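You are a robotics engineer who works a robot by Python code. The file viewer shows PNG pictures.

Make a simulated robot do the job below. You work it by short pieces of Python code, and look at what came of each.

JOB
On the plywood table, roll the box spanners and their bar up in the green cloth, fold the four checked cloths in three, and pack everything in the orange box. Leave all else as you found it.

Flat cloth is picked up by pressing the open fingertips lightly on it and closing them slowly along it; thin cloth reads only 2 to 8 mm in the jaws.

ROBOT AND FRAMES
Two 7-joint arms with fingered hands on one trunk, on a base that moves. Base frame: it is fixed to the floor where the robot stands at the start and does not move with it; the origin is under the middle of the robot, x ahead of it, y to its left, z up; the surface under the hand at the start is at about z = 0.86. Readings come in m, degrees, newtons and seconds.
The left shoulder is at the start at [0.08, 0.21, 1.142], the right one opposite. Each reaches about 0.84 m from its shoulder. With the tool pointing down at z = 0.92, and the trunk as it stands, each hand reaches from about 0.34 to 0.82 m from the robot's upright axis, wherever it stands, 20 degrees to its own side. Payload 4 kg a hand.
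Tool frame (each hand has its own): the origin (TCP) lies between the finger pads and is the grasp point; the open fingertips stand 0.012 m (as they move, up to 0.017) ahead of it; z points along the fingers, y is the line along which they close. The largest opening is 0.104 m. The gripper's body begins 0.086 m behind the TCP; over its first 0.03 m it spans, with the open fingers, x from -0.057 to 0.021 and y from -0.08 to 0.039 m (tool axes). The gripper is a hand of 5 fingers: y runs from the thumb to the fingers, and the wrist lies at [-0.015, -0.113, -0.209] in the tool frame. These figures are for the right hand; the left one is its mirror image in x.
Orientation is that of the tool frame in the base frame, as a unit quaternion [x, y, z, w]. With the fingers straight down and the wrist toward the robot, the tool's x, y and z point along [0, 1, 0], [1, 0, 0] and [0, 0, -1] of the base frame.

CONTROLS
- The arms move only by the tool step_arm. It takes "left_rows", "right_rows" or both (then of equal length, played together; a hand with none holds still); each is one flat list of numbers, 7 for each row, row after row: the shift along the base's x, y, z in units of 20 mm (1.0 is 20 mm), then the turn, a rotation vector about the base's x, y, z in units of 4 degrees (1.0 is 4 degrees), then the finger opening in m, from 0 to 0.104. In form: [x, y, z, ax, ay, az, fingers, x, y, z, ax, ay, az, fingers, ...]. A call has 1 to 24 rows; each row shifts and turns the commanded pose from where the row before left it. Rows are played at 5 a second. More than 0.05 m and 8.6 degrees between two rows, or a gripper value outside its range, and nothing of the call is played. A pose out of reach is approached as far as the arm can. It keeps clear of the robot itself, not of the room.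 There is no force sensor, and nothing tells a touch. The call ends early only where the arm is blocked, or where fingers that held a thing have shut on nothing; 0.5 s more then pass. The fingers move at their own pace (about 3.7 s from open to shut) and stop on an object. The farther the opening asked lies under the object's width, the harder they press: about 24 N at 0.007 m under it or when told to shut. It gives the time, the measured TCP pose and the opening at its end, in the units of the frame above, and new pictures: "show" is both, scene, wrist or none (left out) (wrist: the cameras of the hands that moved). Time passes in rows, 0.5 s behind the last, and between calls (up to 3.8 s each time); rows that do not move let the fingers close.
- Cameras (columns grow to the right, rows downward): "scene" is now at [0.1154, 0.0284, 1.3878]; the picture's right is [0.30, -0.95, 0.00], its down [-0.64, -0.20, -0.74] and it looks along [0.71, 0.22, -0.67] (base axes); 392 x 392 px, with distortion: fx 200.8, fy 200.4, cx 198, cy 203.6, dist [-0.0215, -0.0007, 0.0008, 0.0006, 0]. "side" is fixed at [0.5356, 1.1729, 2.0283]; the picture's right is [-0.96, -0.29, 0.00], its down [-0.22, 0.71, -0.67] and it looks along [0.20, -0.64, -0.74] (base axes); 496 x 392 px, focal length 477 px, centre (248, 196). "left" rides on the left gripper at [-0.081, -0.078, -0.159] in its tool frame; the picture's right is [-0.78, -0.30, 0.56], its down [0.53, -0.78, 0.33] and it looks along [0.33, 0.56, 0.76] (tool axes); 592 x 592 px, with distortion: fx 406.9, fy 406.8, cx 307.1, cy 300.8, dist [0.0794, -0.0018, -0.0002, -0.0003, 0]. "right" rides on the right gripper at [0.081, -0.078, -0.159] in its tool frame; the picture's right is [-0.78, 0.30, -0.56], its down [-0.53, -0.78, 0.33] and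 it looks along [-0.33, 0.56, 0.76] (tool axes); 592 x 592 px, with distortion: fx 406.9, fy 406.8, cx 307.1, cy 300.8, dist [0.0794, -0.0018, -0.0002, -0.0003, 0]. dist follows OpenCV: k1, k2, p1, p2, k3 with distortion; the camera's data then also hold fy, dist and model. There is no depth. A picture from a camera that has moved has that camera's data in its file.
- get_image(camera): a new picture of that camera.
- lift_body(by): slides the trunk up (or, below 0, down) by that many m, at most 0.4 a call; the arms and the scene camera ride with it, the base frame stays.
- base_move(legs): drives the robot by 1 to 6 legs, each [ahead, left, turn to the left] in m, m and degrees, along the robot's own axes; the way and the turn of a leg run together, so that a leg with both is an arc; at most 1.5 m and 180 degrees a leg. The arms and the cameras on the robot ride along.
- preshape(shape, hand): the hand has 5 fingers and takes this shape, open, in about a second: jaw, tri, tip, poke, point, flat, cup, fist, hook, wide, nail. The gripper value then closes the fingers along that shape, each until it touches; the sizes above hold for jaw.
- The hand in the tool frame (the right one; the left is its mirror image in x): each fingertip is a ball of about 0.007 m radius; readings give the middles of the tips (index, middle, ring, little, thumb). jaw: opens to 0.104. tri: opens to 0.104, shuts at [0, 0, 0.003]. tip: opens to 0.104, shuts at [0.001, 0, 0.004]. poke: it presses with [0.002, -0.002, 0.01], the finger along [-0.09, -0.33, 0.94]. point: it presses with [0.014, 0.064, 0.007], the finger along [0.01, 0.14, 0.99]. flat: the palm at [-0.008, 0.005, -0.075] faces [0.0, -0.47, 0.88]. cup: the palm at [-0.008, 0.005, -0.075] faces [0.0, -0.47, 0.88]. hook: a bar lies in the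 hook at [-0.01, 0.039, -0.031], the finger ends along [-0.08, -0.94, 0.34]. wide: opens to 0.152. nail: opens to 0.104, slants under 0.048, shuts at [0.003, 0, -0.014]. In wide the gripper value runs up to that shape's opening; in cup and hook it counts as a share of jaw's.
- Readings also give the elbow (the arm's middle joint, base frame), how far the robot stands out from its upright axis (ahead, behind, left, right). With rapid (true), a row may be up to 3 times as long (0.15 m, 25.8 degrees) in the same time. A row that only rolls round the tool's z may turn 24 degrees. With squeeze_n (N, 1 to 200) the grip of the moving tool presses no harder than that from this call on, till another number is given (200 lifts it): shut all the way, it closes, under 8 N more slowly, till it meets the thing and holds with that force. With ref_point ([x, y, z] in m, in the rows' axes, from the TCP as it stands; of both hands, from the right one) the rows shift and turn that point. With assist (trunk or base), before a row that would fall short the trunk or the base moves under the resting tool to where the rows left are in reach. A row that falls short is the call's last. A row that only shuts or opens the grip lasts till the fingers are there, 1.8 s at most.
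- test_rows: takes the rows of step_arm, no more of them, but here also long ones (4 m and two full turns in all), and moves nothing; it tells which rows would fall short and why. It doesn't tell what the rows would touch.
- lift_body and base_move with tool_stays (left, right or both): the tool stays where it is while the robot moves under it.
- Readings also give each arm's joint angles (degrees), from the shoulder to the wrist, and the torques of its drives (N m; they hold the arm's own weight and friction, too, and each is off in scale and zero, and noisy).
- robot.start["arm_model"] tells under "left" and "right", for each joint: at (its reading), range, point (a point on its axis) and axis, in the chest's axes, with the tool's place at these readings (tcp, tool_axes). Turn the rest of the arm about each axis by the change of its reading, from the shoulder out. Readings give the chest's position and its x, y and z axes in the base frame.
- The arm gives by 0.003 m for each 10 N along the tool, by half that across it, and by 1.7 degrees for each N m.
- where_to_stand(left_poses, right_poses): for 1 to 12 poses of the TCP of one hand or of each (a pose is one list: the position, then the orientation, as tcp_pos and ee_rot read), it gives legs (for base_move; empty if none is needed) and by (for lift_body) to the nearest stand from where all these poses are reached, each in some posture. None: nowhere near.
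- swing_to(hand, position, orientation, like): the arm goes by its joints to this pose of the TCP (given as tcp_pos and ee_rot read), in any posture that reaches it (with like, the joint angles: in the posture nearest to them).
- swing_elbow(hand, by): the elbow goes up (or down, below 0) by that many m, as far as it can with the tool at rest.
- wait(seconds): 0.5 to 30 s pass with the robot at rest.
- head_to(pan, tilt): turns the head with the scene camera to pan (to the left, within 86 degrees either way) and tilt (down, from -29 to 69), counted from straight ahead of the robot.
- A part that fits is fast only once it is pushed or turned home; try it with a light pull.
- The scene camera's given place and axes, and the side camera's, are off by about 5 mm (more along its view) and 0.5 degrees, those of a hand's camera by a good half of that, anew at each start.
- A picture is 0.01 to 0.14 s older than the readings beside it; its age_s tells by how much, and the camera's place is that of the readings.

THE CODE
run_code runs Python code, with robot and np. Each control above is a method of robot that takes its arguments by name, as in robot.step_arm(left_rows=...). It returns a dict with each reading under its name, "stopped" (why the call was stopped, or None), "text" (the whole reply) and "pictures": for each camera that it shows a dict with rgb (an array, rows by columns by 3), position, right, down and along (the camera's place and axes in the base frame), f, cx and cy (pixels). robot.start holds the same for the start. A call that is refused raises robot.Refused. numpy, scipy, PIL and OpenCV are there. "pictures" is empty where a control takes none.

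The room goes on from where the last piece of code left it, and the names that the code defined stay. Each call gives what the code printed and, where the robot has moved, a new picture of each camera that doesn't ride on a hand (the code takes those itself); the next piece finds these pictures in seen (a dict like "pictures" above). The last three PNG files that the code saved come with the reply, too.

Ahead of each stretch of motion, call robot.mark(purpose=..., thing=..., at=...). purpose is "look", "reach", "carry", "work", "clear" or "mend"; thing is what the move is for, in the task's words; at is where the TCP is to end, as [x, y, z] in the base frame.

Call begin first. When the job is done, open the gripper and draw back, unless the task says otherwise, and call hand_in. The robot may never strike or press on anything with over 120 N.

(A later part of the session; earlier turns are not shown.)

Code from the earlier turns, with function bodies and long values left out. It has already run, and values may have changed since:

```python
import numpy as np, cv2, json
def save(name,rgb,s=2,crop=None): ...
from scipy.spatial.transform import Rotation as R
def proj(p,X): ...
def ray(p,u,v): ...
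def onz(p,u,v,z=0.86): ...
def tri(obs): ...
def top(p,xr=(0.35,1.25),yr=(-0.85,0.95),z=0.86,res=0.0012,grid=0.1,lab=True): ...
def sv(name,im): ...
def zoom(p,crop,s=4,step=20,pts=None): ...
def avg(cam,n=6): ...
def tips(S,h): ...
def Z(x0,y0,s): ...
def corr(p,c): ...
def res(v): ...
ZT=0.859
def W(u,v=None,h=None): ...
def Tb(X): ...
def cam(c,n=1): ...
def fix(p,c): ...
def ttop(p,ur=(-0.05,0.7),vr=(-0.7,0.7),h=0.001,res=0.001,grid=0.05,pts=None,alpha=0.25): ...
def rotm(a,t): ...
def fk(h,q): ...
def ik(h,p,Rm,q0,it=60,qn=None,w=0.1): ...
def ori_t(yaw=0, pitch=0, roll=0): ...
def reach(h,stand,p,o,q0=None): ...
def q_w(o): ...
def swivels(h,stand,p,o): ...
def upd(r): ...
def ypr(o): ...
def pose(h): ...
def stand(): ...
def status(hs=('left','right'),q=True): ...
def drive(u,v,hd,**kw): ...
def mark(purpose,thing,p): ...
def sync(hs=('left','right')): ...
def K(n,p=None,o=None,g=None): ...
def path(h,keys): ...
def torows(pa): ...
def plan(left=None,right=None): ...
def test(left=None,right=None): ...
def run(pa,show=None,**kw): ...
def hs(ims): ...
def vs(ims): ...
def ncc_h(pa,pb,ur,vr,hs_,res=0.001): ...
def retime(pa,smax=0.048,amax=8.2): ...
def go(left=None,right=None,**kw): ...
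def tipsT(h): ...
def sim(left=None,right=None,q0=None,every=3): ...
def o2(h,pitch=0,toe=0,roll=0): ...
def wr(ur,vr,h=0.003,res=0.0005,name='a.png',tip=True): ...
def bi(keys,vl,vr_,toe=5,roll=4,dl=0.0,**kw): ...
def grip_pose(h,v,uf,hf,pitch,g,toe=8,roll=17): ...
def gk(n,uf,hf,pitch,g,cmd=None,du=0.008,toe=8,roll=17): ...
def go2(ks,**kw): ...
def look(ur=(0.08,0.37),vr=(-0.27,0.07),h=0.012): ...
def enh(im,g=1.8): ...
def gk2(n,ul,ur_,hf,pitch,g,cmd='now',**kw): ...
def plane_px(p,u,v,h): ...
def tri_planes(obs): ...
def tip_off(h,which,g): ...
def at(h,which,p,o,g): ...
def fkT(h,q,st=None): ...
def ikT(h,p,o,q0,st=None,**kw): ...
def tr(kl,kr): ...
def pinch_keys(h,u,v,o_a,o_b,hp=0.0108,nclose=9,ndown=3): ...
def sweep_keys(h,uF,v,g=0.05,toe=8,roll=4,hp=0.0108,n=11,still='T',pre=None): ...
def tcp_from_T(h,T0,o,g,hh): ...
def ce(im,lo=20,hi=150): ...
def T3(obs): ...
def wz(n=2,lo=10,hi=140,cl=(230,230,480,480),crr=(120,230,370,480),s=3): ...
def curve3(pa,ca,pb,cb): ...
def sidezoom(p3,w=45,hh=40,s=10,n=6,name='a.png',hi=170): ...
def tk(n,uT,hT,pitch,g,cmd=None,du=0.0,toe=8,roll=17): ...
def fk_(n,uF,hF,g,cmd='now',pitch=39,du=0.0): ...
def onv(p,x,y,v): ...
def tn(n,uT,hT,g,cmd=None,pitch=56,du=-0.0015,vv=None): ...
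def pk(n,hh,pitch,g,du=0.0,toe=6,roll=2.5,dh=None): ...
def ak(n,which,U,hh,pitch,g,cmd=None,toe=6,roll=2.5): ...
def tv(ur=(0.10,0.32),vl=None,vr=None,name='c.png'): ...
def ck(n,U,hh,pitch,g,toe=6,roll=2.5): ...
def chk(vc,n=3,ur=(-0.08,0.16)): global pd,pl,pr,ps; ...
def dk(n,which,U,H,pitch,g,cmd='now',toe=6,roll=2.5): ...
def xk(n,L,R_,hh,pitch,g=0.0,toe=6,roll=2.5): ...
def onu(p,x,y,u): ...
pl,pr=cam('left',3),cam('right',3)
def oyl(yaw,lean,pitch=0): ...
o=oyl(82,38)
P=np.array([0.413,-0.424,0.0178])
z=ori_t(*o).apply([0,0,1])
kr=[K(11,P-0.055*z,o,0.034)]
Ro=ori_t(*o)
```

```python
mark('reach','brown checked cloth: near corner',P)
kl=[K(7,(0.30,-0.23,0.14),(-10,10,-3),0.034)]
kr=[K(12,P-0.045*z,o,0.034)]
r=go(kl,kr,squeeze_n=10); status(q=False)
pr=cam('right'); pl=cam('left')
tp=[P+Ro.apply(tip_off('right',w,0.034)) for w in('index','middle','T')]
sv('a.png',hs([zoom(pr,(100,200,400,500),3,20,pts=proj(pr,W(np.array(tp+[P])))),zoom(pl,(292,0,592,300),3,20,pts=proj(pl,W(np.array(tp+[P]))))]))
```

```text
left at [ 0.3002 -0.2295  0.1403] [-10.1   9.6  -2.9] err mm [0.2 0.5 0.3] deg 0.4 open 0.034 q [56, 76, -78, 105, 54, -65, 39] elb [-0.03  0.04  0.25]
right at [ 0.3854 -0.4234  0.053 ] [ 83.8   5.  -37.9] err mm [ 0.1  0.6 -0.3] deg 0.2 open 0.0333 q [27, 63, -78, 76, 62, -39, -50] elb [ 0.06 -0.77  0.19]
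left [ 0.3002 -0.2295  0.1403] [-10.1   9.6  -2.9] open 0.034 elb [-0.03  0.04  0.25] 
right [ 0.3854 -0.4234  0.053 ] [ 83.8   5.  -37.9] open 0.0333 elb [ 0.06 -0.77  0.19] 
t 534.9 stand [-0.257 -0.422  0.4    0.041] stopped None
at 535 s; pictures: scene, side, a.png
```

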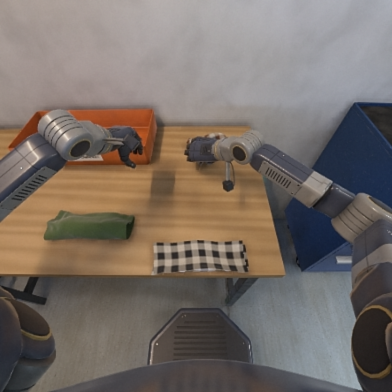

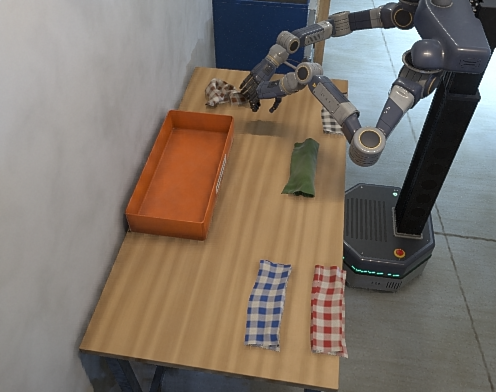

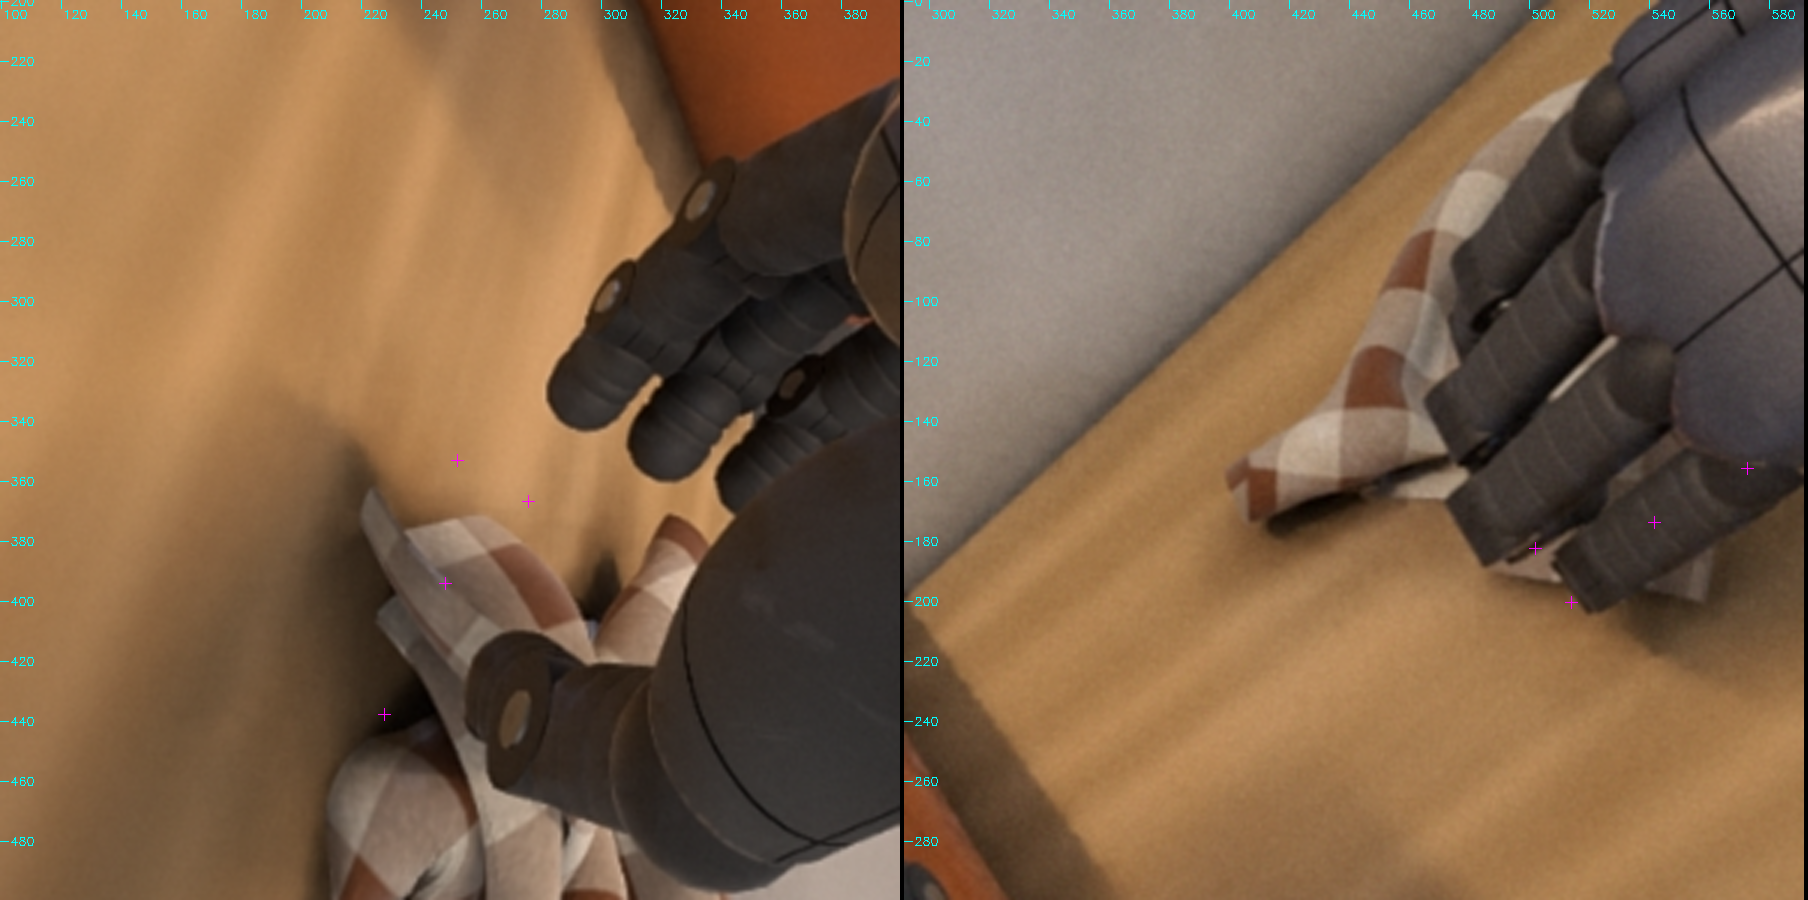

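```python
for x,y in ((226,404),(231,398),(222,364),(220,372),(240,428)):
    print((x,y),[Tb(onz(pr,x,y,ZT+h)).round(3).tolist() for h in (0.002,0.008,0.015)])
print(proj(pr,W(np.array([[0.396,-0.417,0.001],[0.4049,-0.4325,0.0277],[0.4164,-0.4139,0.0],[0.4235,-0.4441,0.0339]]))))
pr=cam('right',4); b=dict(pr); b['rgb']=ce(pr['rgb'],10,200); sv('a.png',zoom(b,(190,340,330,480),7,10))
```

```text
(226, 404) [[0.42, -0.428, 0.002], [0.41, -0.431, 0.008], [0.399, -0.435, 0.015]]
(231, 398) [[0.423, -0.424, 0.002], [0.413, -0.427, 0.008], [0.402, -0.43, 0.015]]
(222, 364) [[0.404, -0.411, 0.002], [0.395, -0.415, 0.008], [0.384, -0.419, 0.015]]
(220, 372) [[0.404, -0.416, 0.002], [0.395, -0.419, 0.008], [0.385, -0.423, 0.015]]
(240, 428) [[0.443, -0.435, 0.002], [0.432, -0.438, 0.008], [0.419, -0.441, 0.015]]
[[210.40501455 367.95247967]
 [254.60690328 406.01731646]
 [227.54363933 377.1099968 ]
 [273.56424087 440.63643789]]
at 535 s; pictures: a.png
```

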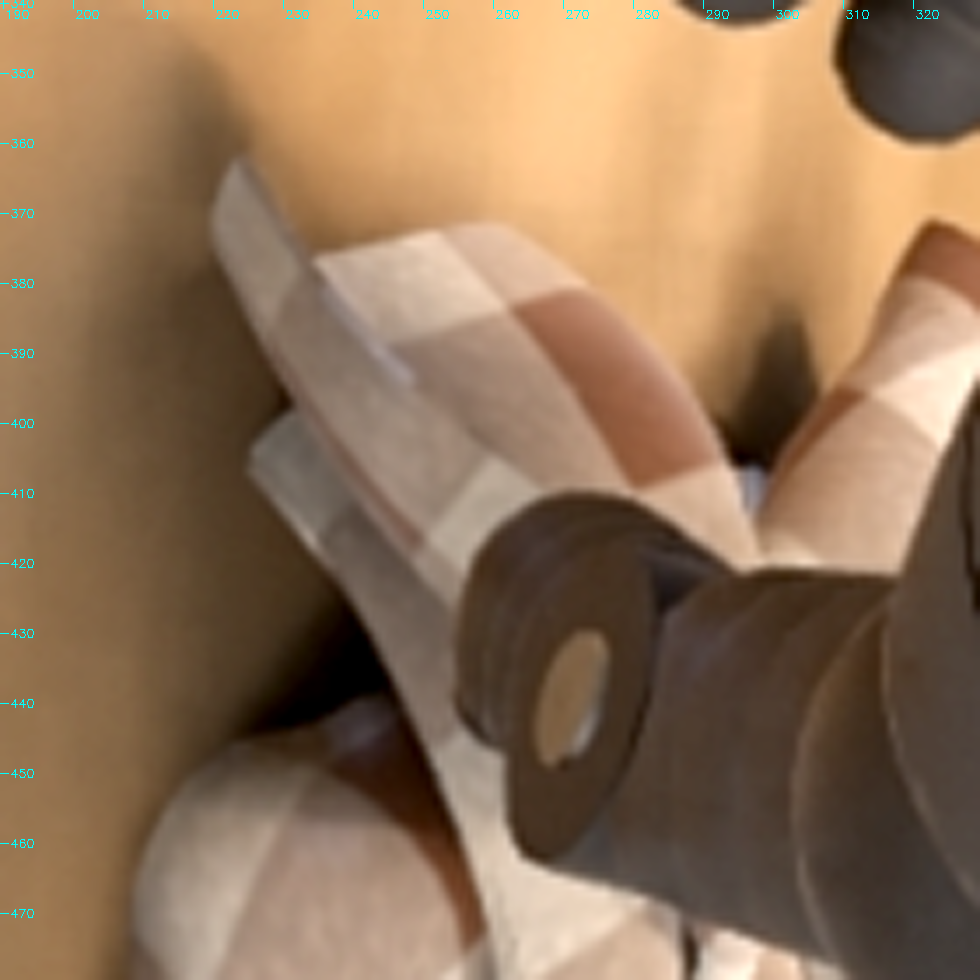

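```python
P=np.array([0.410,-0.419,0.0245])
r=go(None,[K(5,P,o,0.030),K(7,P+[0,0.001,0],o,0.0)],squeeze_n=12); status(('right',),q=False)
pr=cam('right',2); pl=cam('left'); b=dict(pr); b['rgb']=ce(pr['rgb'],10,200)
sv('a.png',hs([zoom(b,(170,270,390,490),4,20),zoom(pl,(372,60,592,280),4,20)]))
```

```text
right at [ 0.4106 -0.4178  0.0244] [ 83.7   5.  -37.8] err mm [ 0.6  0.2 -0.1] deg 0.1 open 0.0 q [22, 62, -77, 67, 67, -35, -57] elb [ 0.07 -0.75  0.18]
right [ 0.4106 -0.4178  0.0244] [ 83.7   5.  -37.8] open 0.0 elb [ 0.07 -0.75  0.18] 
t 539.7 stand [-0.257 -0.422  0.4    0.041] stopped None
at 540 s; pictures: scene, side, a.png
```

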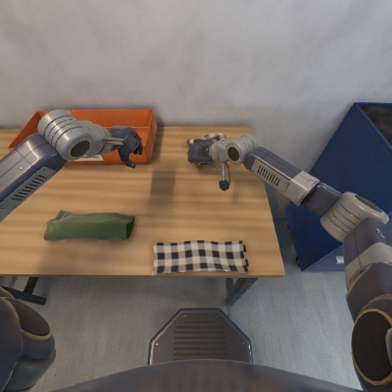

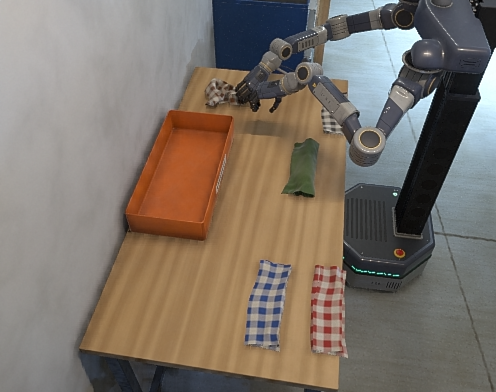

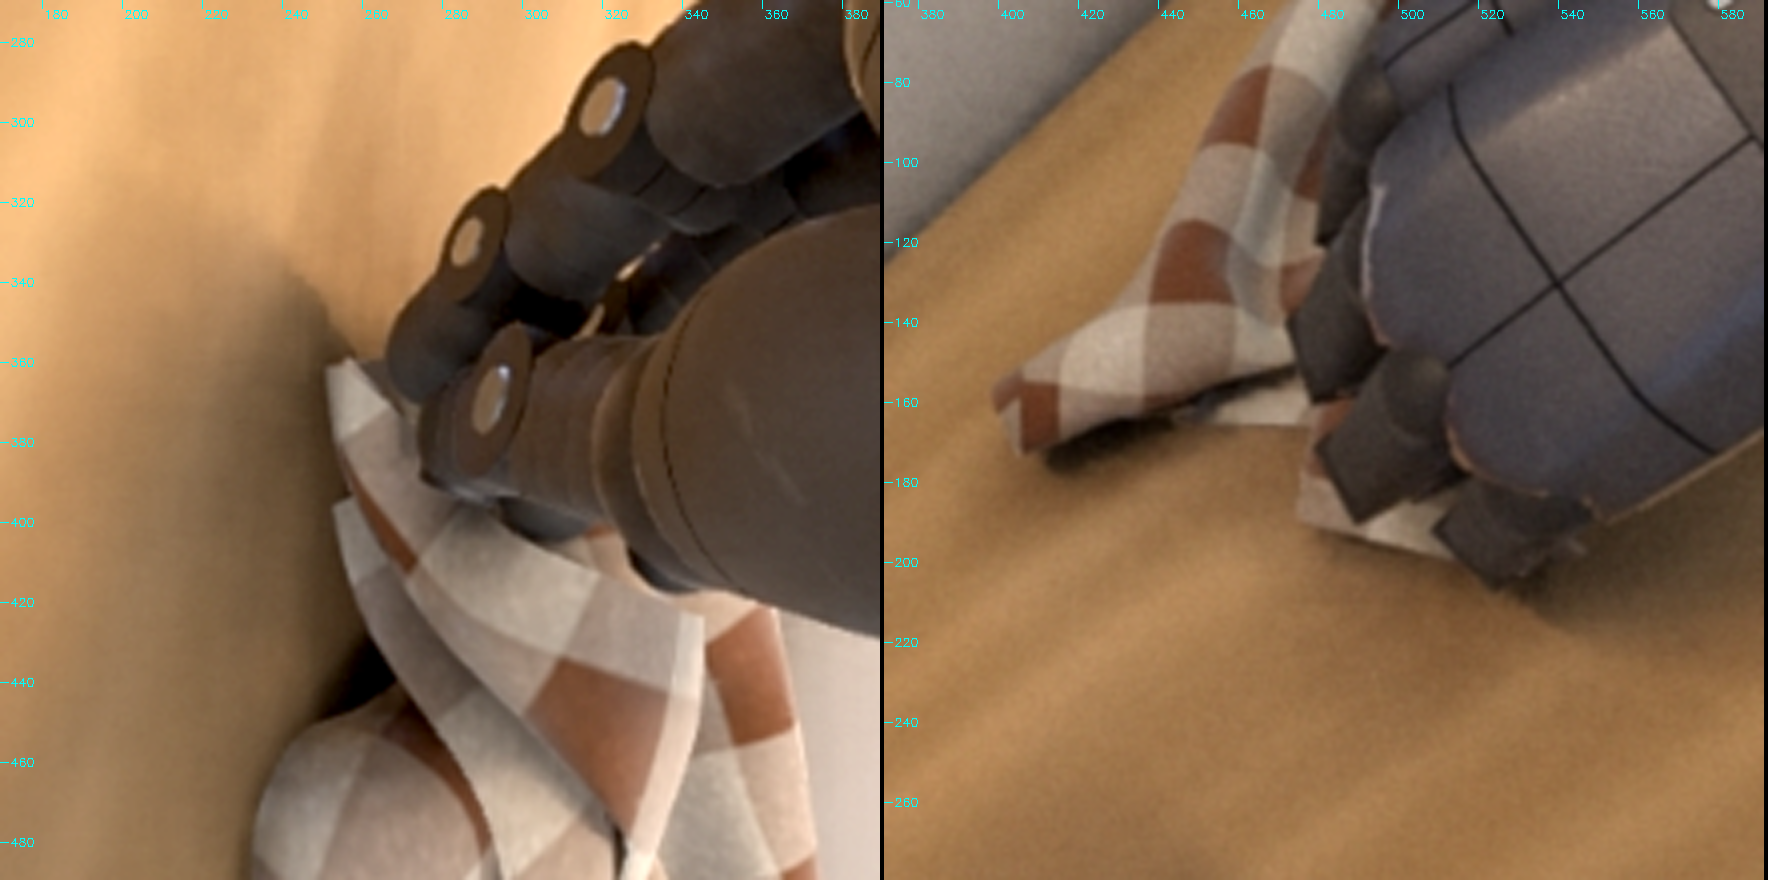

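```python
mark('mend','brown checked cloth: near corner',P-0.025*z)
r=go(None,[K(5,P-0.025*z+[0,-0.004,0],o,0.04)],squeeze_n=12); status(('right',),q=False)
pr=cam('right',3); pl=cam('left',3); ps=cam('scene',3); b=dict(pr); b['rgb']=ce(pr['rgb'],10,200)
sv('a.png',hs([zoom(b,(170,290,390,510),4,20),zoom(pl,(372,60,592,280),4,20)]))
```

```text
right at [ 0.3949 -0.4227  0.0443] [ 83.7   5.1 -37.9] err mm [0.3 0.3 0.1] deg 0.2 open 0.0403 q [25, 63, -77, 73, 64, -38, -52] elb [ 0.06 -0.76  0.18]
right [ 0.3949 -0.4227  0.0443] [ 83.7   5.1 -37.9] open 0.0403 elb [ 0.06 -0.76  0.18] 
t 541.0 stand [-0.257 -0.422  0.4    0.041] stopped None
at 541 s; pictures: scene, side, a.png
```

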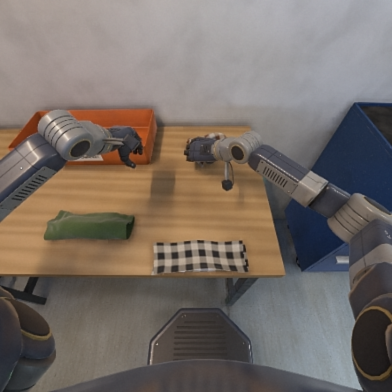

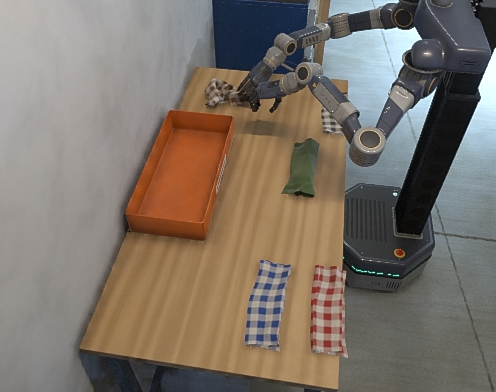

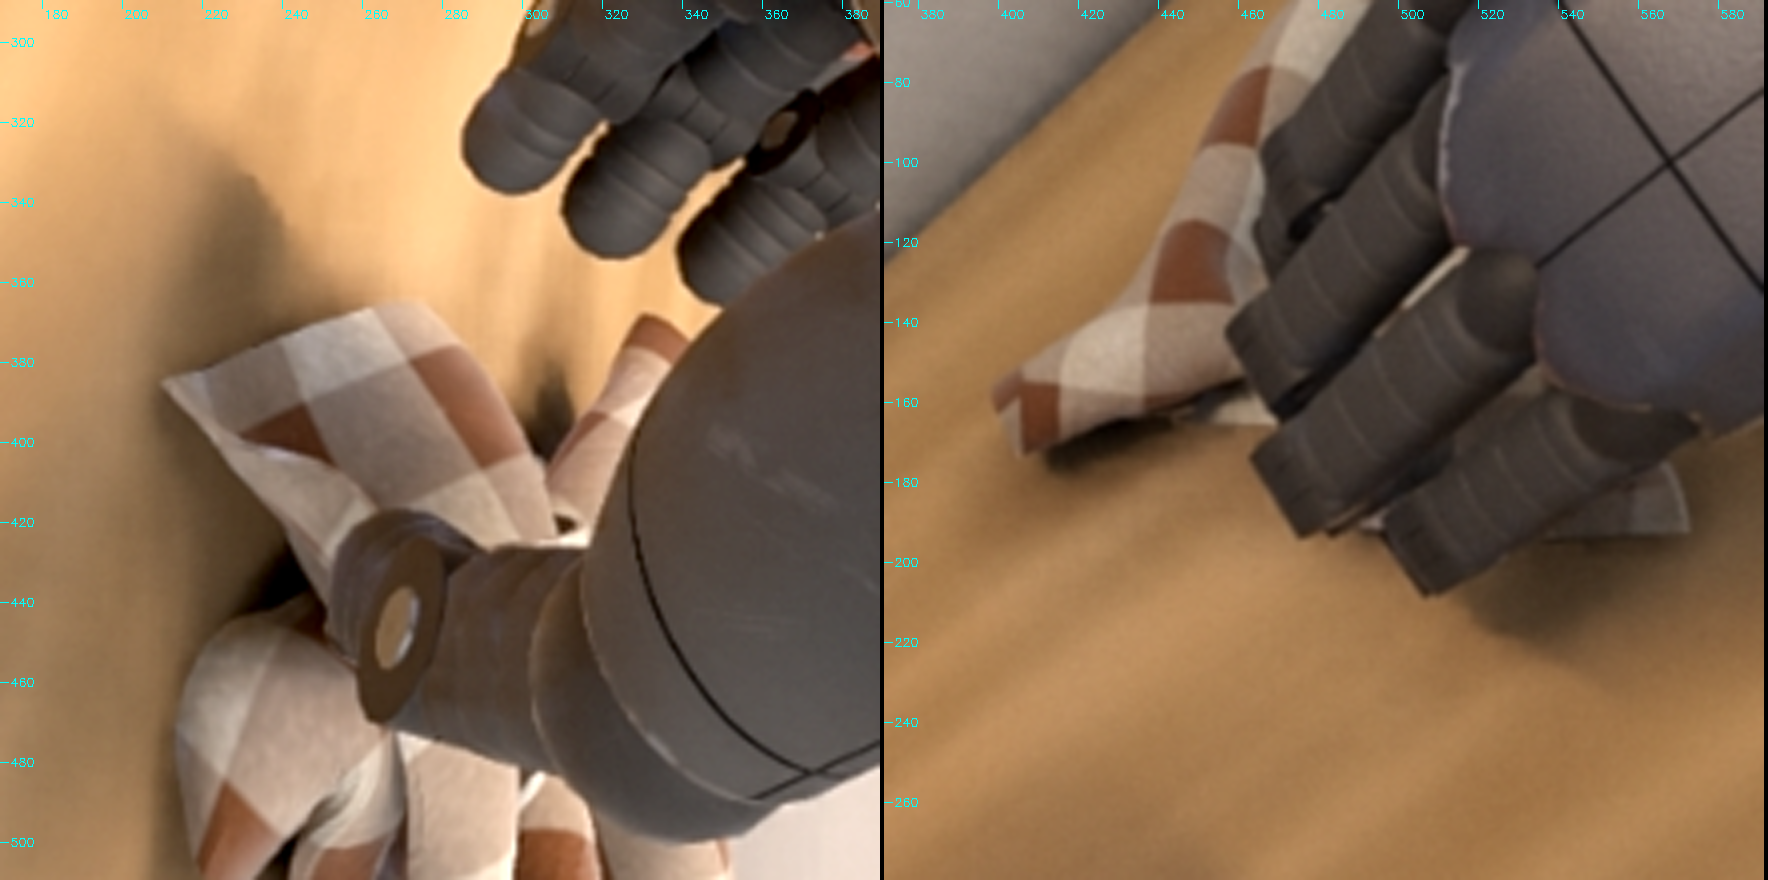

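```python
print('tip',T3([(pl,572,193),(pr,210,384)])); print('e1 .01',T3([(pl,562,193),(pr,220,381)])); print('e2',T3([(pl,568,178),(pr,226,398)]))
for x,y in ((241,373),(263,366),(244,390),(251,405),(262,416),(238,420),(243,440)):
    print((x,y),[Tb(onz(pr,x,y,ZT+h)).round(3).tolist() for h in (0.003,0.012,0.022)])
sv('a.png',zoom(ps,(175,120,240,180),14,10)); pd=sidezoom((0.44,-0.44,0.01),name='b.png',w=30,hh=25,s=14,n=8,hi=230)
```

```text
tip (array([ 0.3931, -0.4291,  0.0032]), array([0.0004, 0.0004]))
e1 .01 (array([ 0.3978, -0.4254,  0.0047]), array([0.0007, 0.0007]))
e2 (array([ 0.4003, -0.4334,  0.0102]), array([0.0002, 0.0002]))
(241, 373) [[0.419, -0.413, 0.003], [0.404, -0.419, 0.012], [0.387, -0.425, 0.022]]
(263, 366) [[0.443, -0.398, 0.003], [0.425, -0.405, 0.012], [0.407, -0.413, 0.022]]
(244, 390) [[0.428, -0.419, 0.003], [0.412, -0.425, 0.012], [0.394, -0.431, 0.022]]
(251, 405) [[0.44, -0.424, 0.003], [0.423, -0.429, 0.012], [0.405, -0.434, 0.022]]
(262, 416) [[0.458, -0.425, 0.003], [0.439, -0.43, 0.012], [0.419, -0.435, 0.022]]
(238, 420) [[0.43, -0.436, 0.003], [0.414, -0.44, 0.012], [0.396, -0.444, 0.022]]
(243, 440) [[0.441, -0.443, 0.003], [0.425, -0.447, 0.012], [0.406, -0.45, 0.022]]
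at 541 s; pictures: a.png, b.png
```

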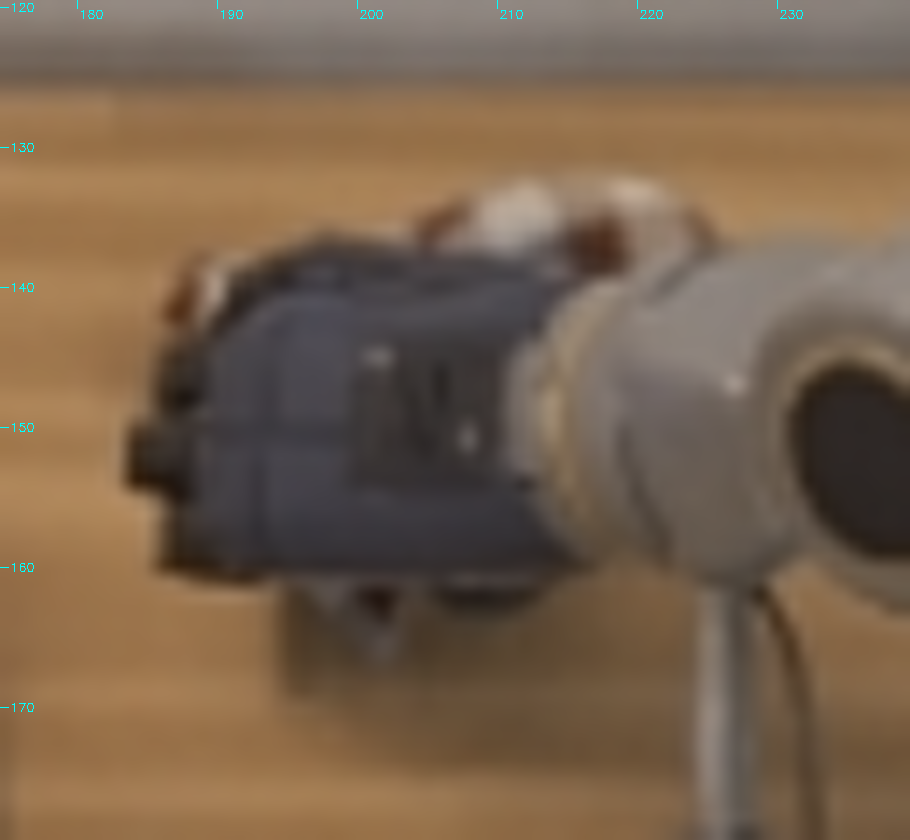

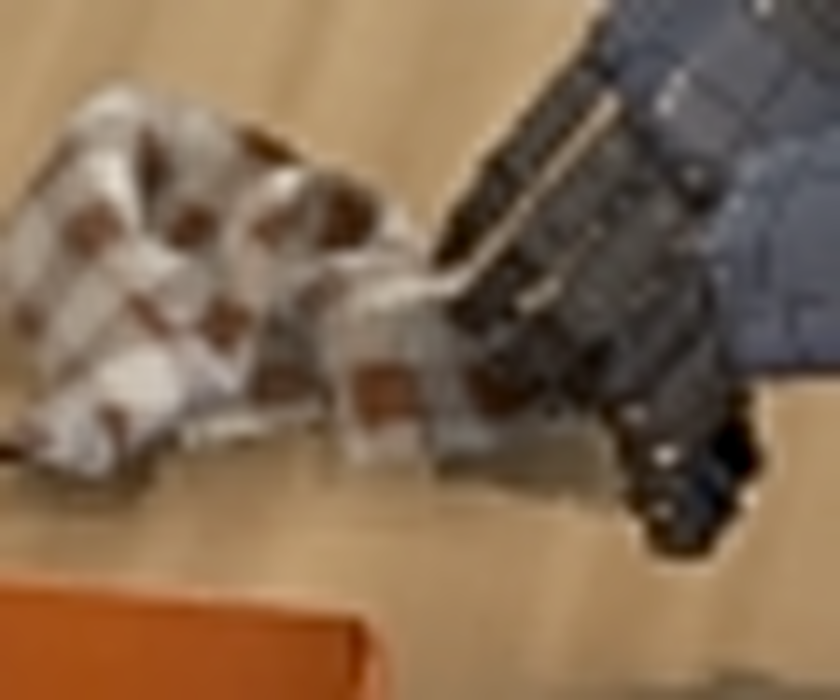

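```python
P=np.array([0.412,-0.429,0.0168])
mark('mend','brown checked cloth: near corner',P)
r=go(None,[K(2,P-0.025*z,o,0.037),K(3,P,o,0.037)],squeeze_n=8); status(('right',),q=False)
pr=cam('right',2); pl=cam('left'); b=dict(pr); b['rgb']=ce(pr['rgb'],10,200)
sv('a.png',hs([zoom(b,(170,290,390,510),4,20),zoom(pl,(372,60,592,280),4,20)])); print(tipsT('right').round(4))
```

```text
right at [ 0.412  -0.4281  0.0167] [ 83.8   5.  -37.8] err mm [ 0.   0.9 -0.1] deg 0.2 open 0.0387 q [23, 62, -78, 66, 69, -34, -60] elb [ 0.06 -0.75  0.18]
right [ 0.412  -0.4281  0.0167] [ 83.8   5.  -37.8] open 0.0387 elb [ 0.06 -0.75  0.18] 
t 542.5 stand [-0.257 -0.422  0.4    0.041] stopped None
[[ 0.4121 -0.4017  0.0119]
 [ 0.4264 -0.4038  0.023 ]
 [ 0.4363 -0.4068  0.0358]
 [ 0.4404 -0.4054  0.055 ]
 [ 0.411  -0.4549  0.012 ]]
at 542 s; pictures: scene, side, a.png
```

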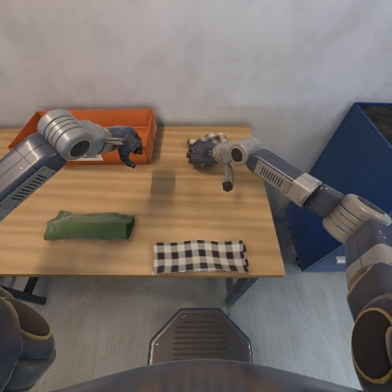

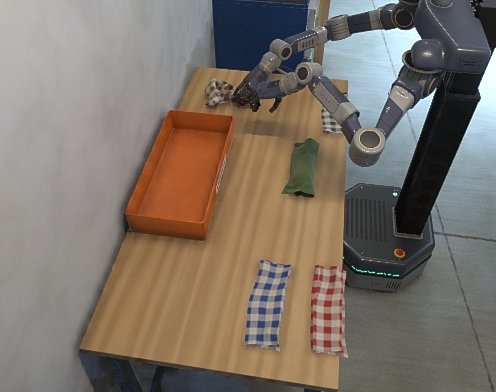

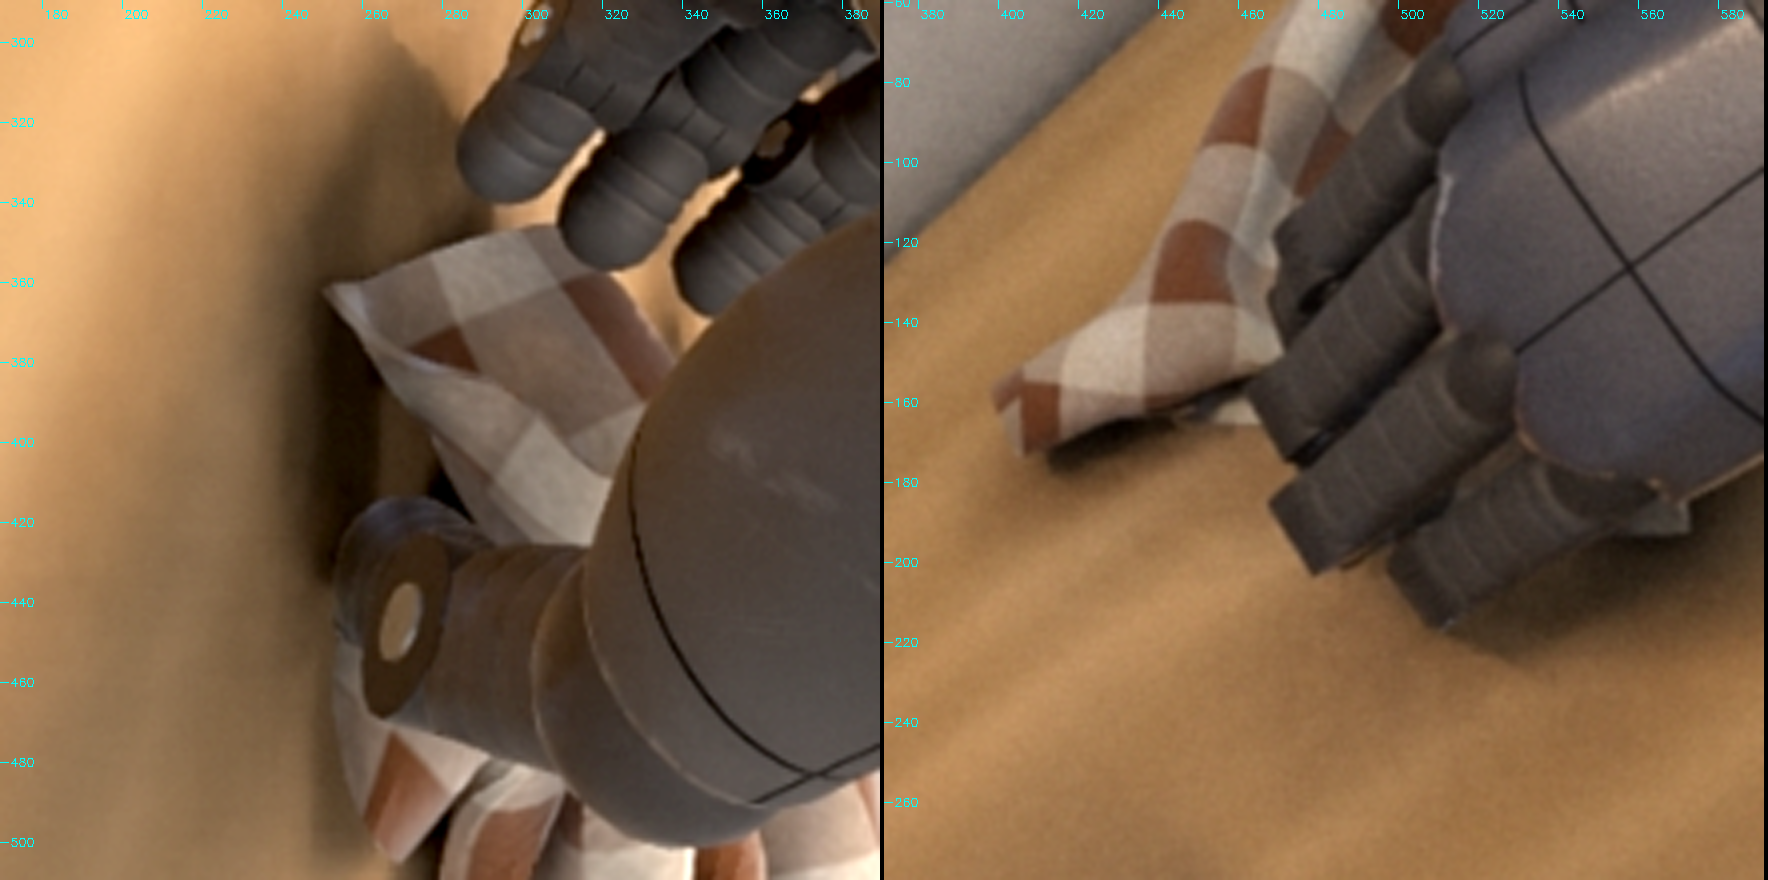

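```python
r=go(None,[K(9,P+[0.003,0.001,-0.0005],o,0.0)],squeeze_n=12); status(('right',),q=False)
pr0=cam('right',1)
mark('work','brown checked cloth: lift by the corner',(0.405,-0.43,0.05))
r=go(None,[K(3,P+[-0.006,0.0,0.03],o,0.0)],squeeze_n=14); status(('right',),q=False)
pr=cam('right',2); b=dict(pr); b['rgb']=ce(pr['rgb'],10,200); a=dict(pr0); a['rgb']=ce(pr0['rgb'],10,200)
sv('a.png',hs([zoom(a,(170,290,390,510),4,20),zoom(b,(170,290,390,510),4,20)]))
```

```text
right at [ 0.415  -0.4275  0.0161] [ 83.7   5.  -37.8] err mm [ 0.   0.5 -0.2] deg 0.1 open 0.0 q [23, 62, -78, 65, 70, -34, -61] elb [ 0.06 -0.75  0.18]
right [ 0.415  -0.4275  0.0161] [ 83.7   5.  -37.8] open 0.0 elb [ 0.06 -0.75  0.18] 
t 546.6 stand [-0.257 -0.422  0.4    0.041] stopped None
right at [ 0.4065 -0.428   0.0463] [ 83.7   5.  -37.8] err mm [ 0.5  1.  -0.5] deg 0.1 open 0.0 q [24, 64, -77, 70, 67, -38, -56] elb [ 0.06 -0.76  0.19]
right [ 0.4065 -0.428   0.0463] [ 83.7   5.  -37.8] open 0.0 elb [ 0.06 -0.76  0.19] 
t 547.8 stand [-0.257 -0.422  0.4    0.041] stopped None
at 548 s; pictures: scene, side, a.png
```

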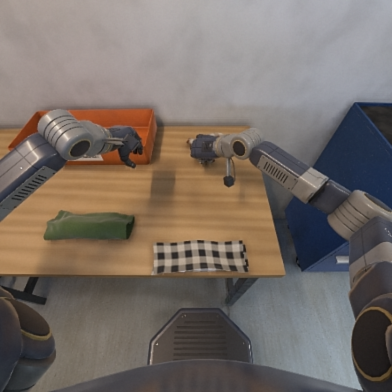

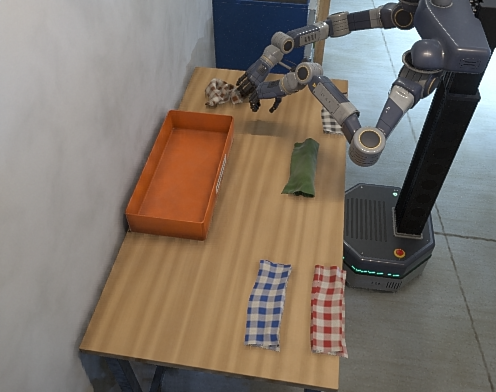

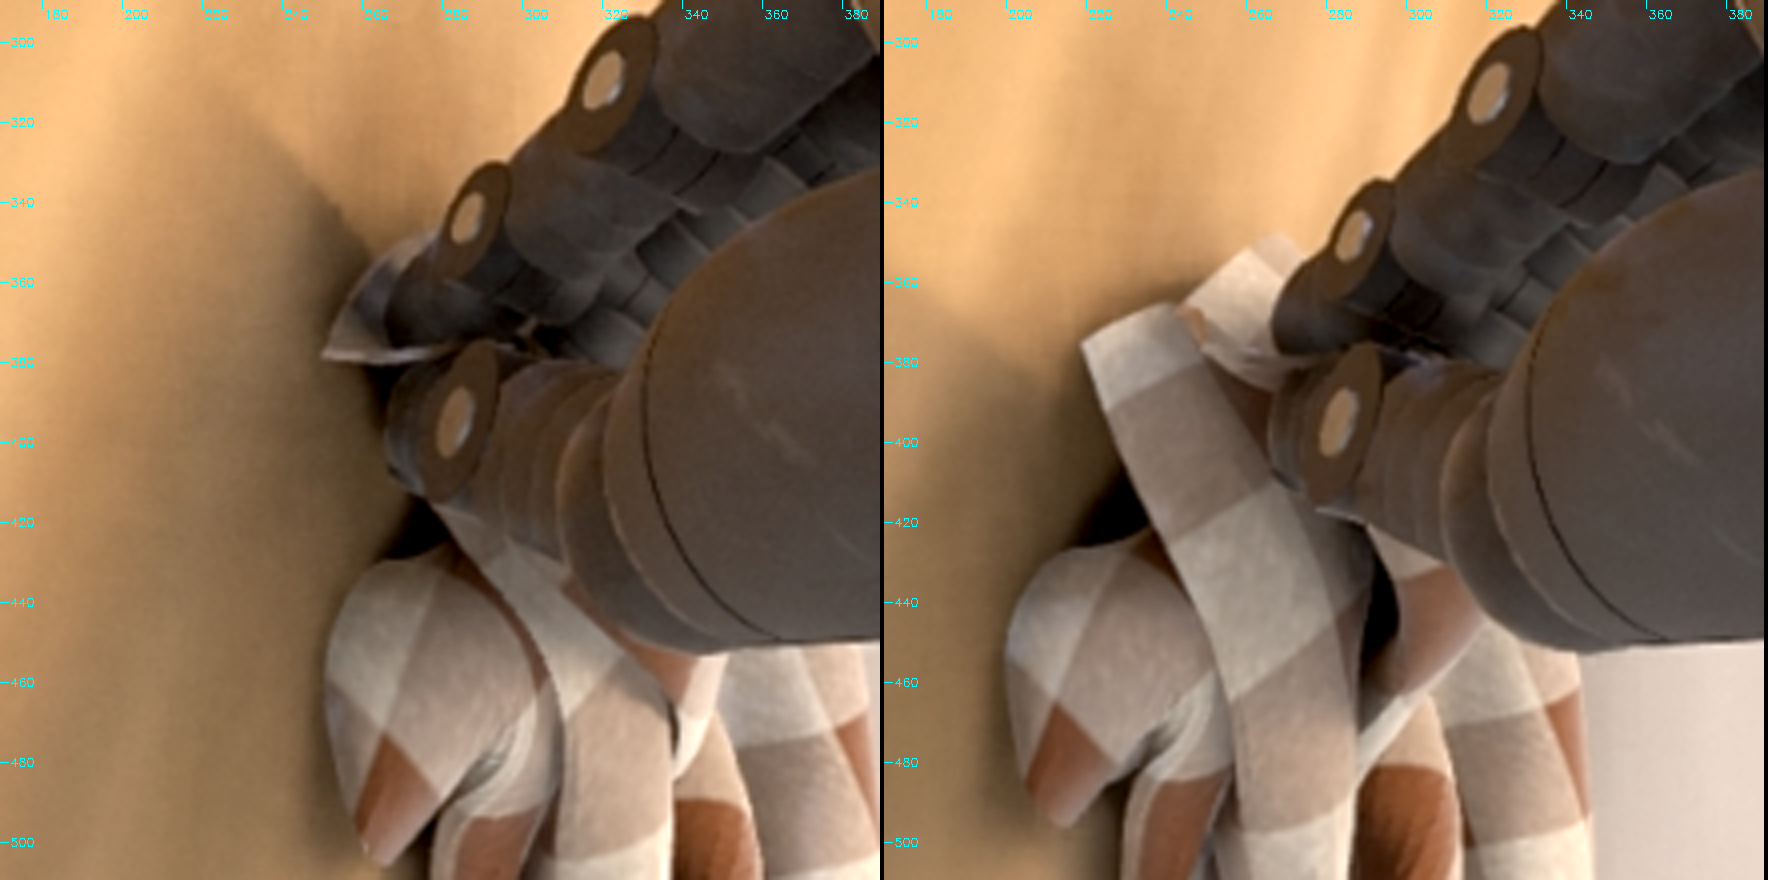

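```python
pl=cam('left',3); a=dict(pl); a['rgb']=ce(pl['rgb'],10,200)
b=dict(pr); b['rgb']=ce(pr['rgb'],5,110)
sv('a.png',hs([zoom(b,(230,320,350,440),7,20),zoom(a,(372,40,592,260),4,20)]))
pd=sidezoom((0.44,-0.44,0.02),name='b.png',w=30,hh=25,s=14,n=8,hi=230)
```

```text
at 548 s; pictures: a.png, b.png
```

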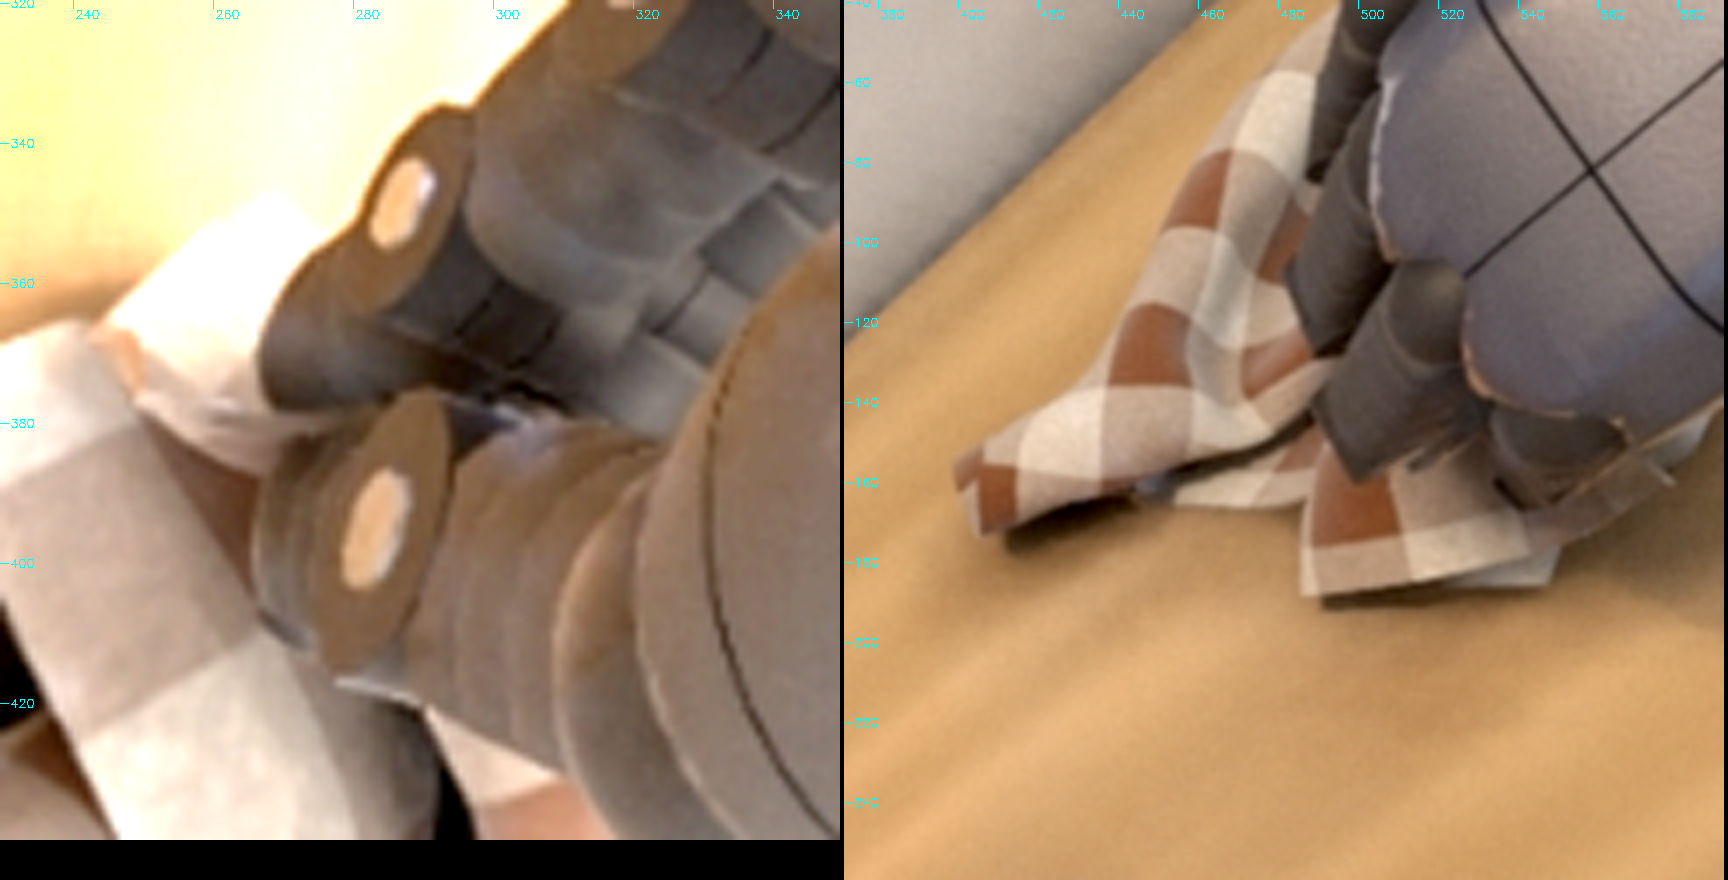

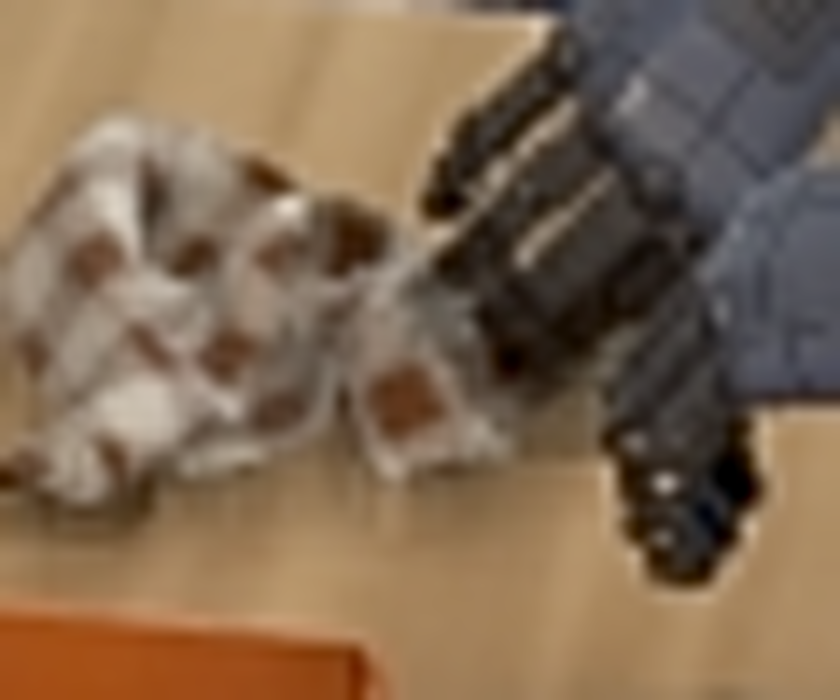

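```python
mark('work','brown checked cloth: hang it out by the corner',(0.32,-0.46,0.39))
kr=[K(5,(0.40,-0.44,0.18),(66,14,-28),0.0),K(8,(0.32,-0.46,0.39),(35,35,-5),0.0)]
sim(None,kr,every=3); print(tr(None,kr))
r=go(None,kr); status(q=False)
robot.wait(seconds=1.0)
pl,pr=cam('left'),cam('right'); ps=cam('scene',4); pd=cam('side',4)
sv('a.png',hs([pl['rgb'],pr['rgb']])); sv('b.png',zoom(ps,(160,40,290,190),7,10))
c=proj(pd,W(np.array([0.32,-0.46,0.2]))).astype(int); print(c); sv('c.png',zoom(pd,(c[0]-45,max(0,c[1]-60),c[0]+45,c[1]+60),8,10))
```

```text
right 0 [ 0.41 -0.43  0.05] [ 23  65 -76  68  69 -38 -57] e 0.000 elb [ 0.06 -0.75  0.19] wr [ 0.28 -0.54  0.21]
right 3 [ 0.4  -0.43  0.12] [ 24  70 -72  74  64 -45 -38] e 0.000 elb [ 0.07 -0.76  0.22] wr [ 0.27 -0.54  0.28]
right 6 [ 0.39 -0.44  0.21] [ 25  77 -65  79  61 -53 -17] e 0.000 elb [ 0.08 -0.77  0.25] wr [ 0.25 -0.55  0.36]
right 9 [ 0.36 -0.45  0.3 ] [ 28  83 -57  89  59 -62   5] e 0.000 elb [ 0.08 -0.79  0.27] wr [ 0.2  -0.57  0.44]
right 12 [ 0.33 -0.46  0.38] [ 30  87 -50  96  56 -67  22] e 0.000 elb [ 0.07 -0.79  0.29] wr [ 0.15 -0.58  0.49]
right 13 [ 0.32 -0.46  0.39] [ 30  88 -49  97  56 -68  24] e 0.000 elb [ 0.07 -0.79  0.3 ] wr [ 0.14 -0.58  0.5 ]
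(13, 'every row is in reach')
right at [ 0.3209 -0.4591  0.39  ] [34.9 35.3 -5. ] err mm [0.9 0.9 0. ] deg 0.3 open 0.0 q [31, 87, -48, 99, 55, -69, 25] elb [ 0.08 -0.79  0.3 ]
left [ 0.3002 -0.2297  0.1403] [-10.1   9.6  -2.9] open 0.034 elb [-0.03  0.04  0.25] 
right [ 0.3209 -0.4591  0.39  ] [34.9 35.3 -5. ] open 0.0 elb [ 0.08 -0.79  0.3 ] 
t 550.9 stand [-0.257 -0.422  0.4    0.041] stopped None
[267  55]
at 554 s; pictures: scene, side, a.png, b.png, c.png
```

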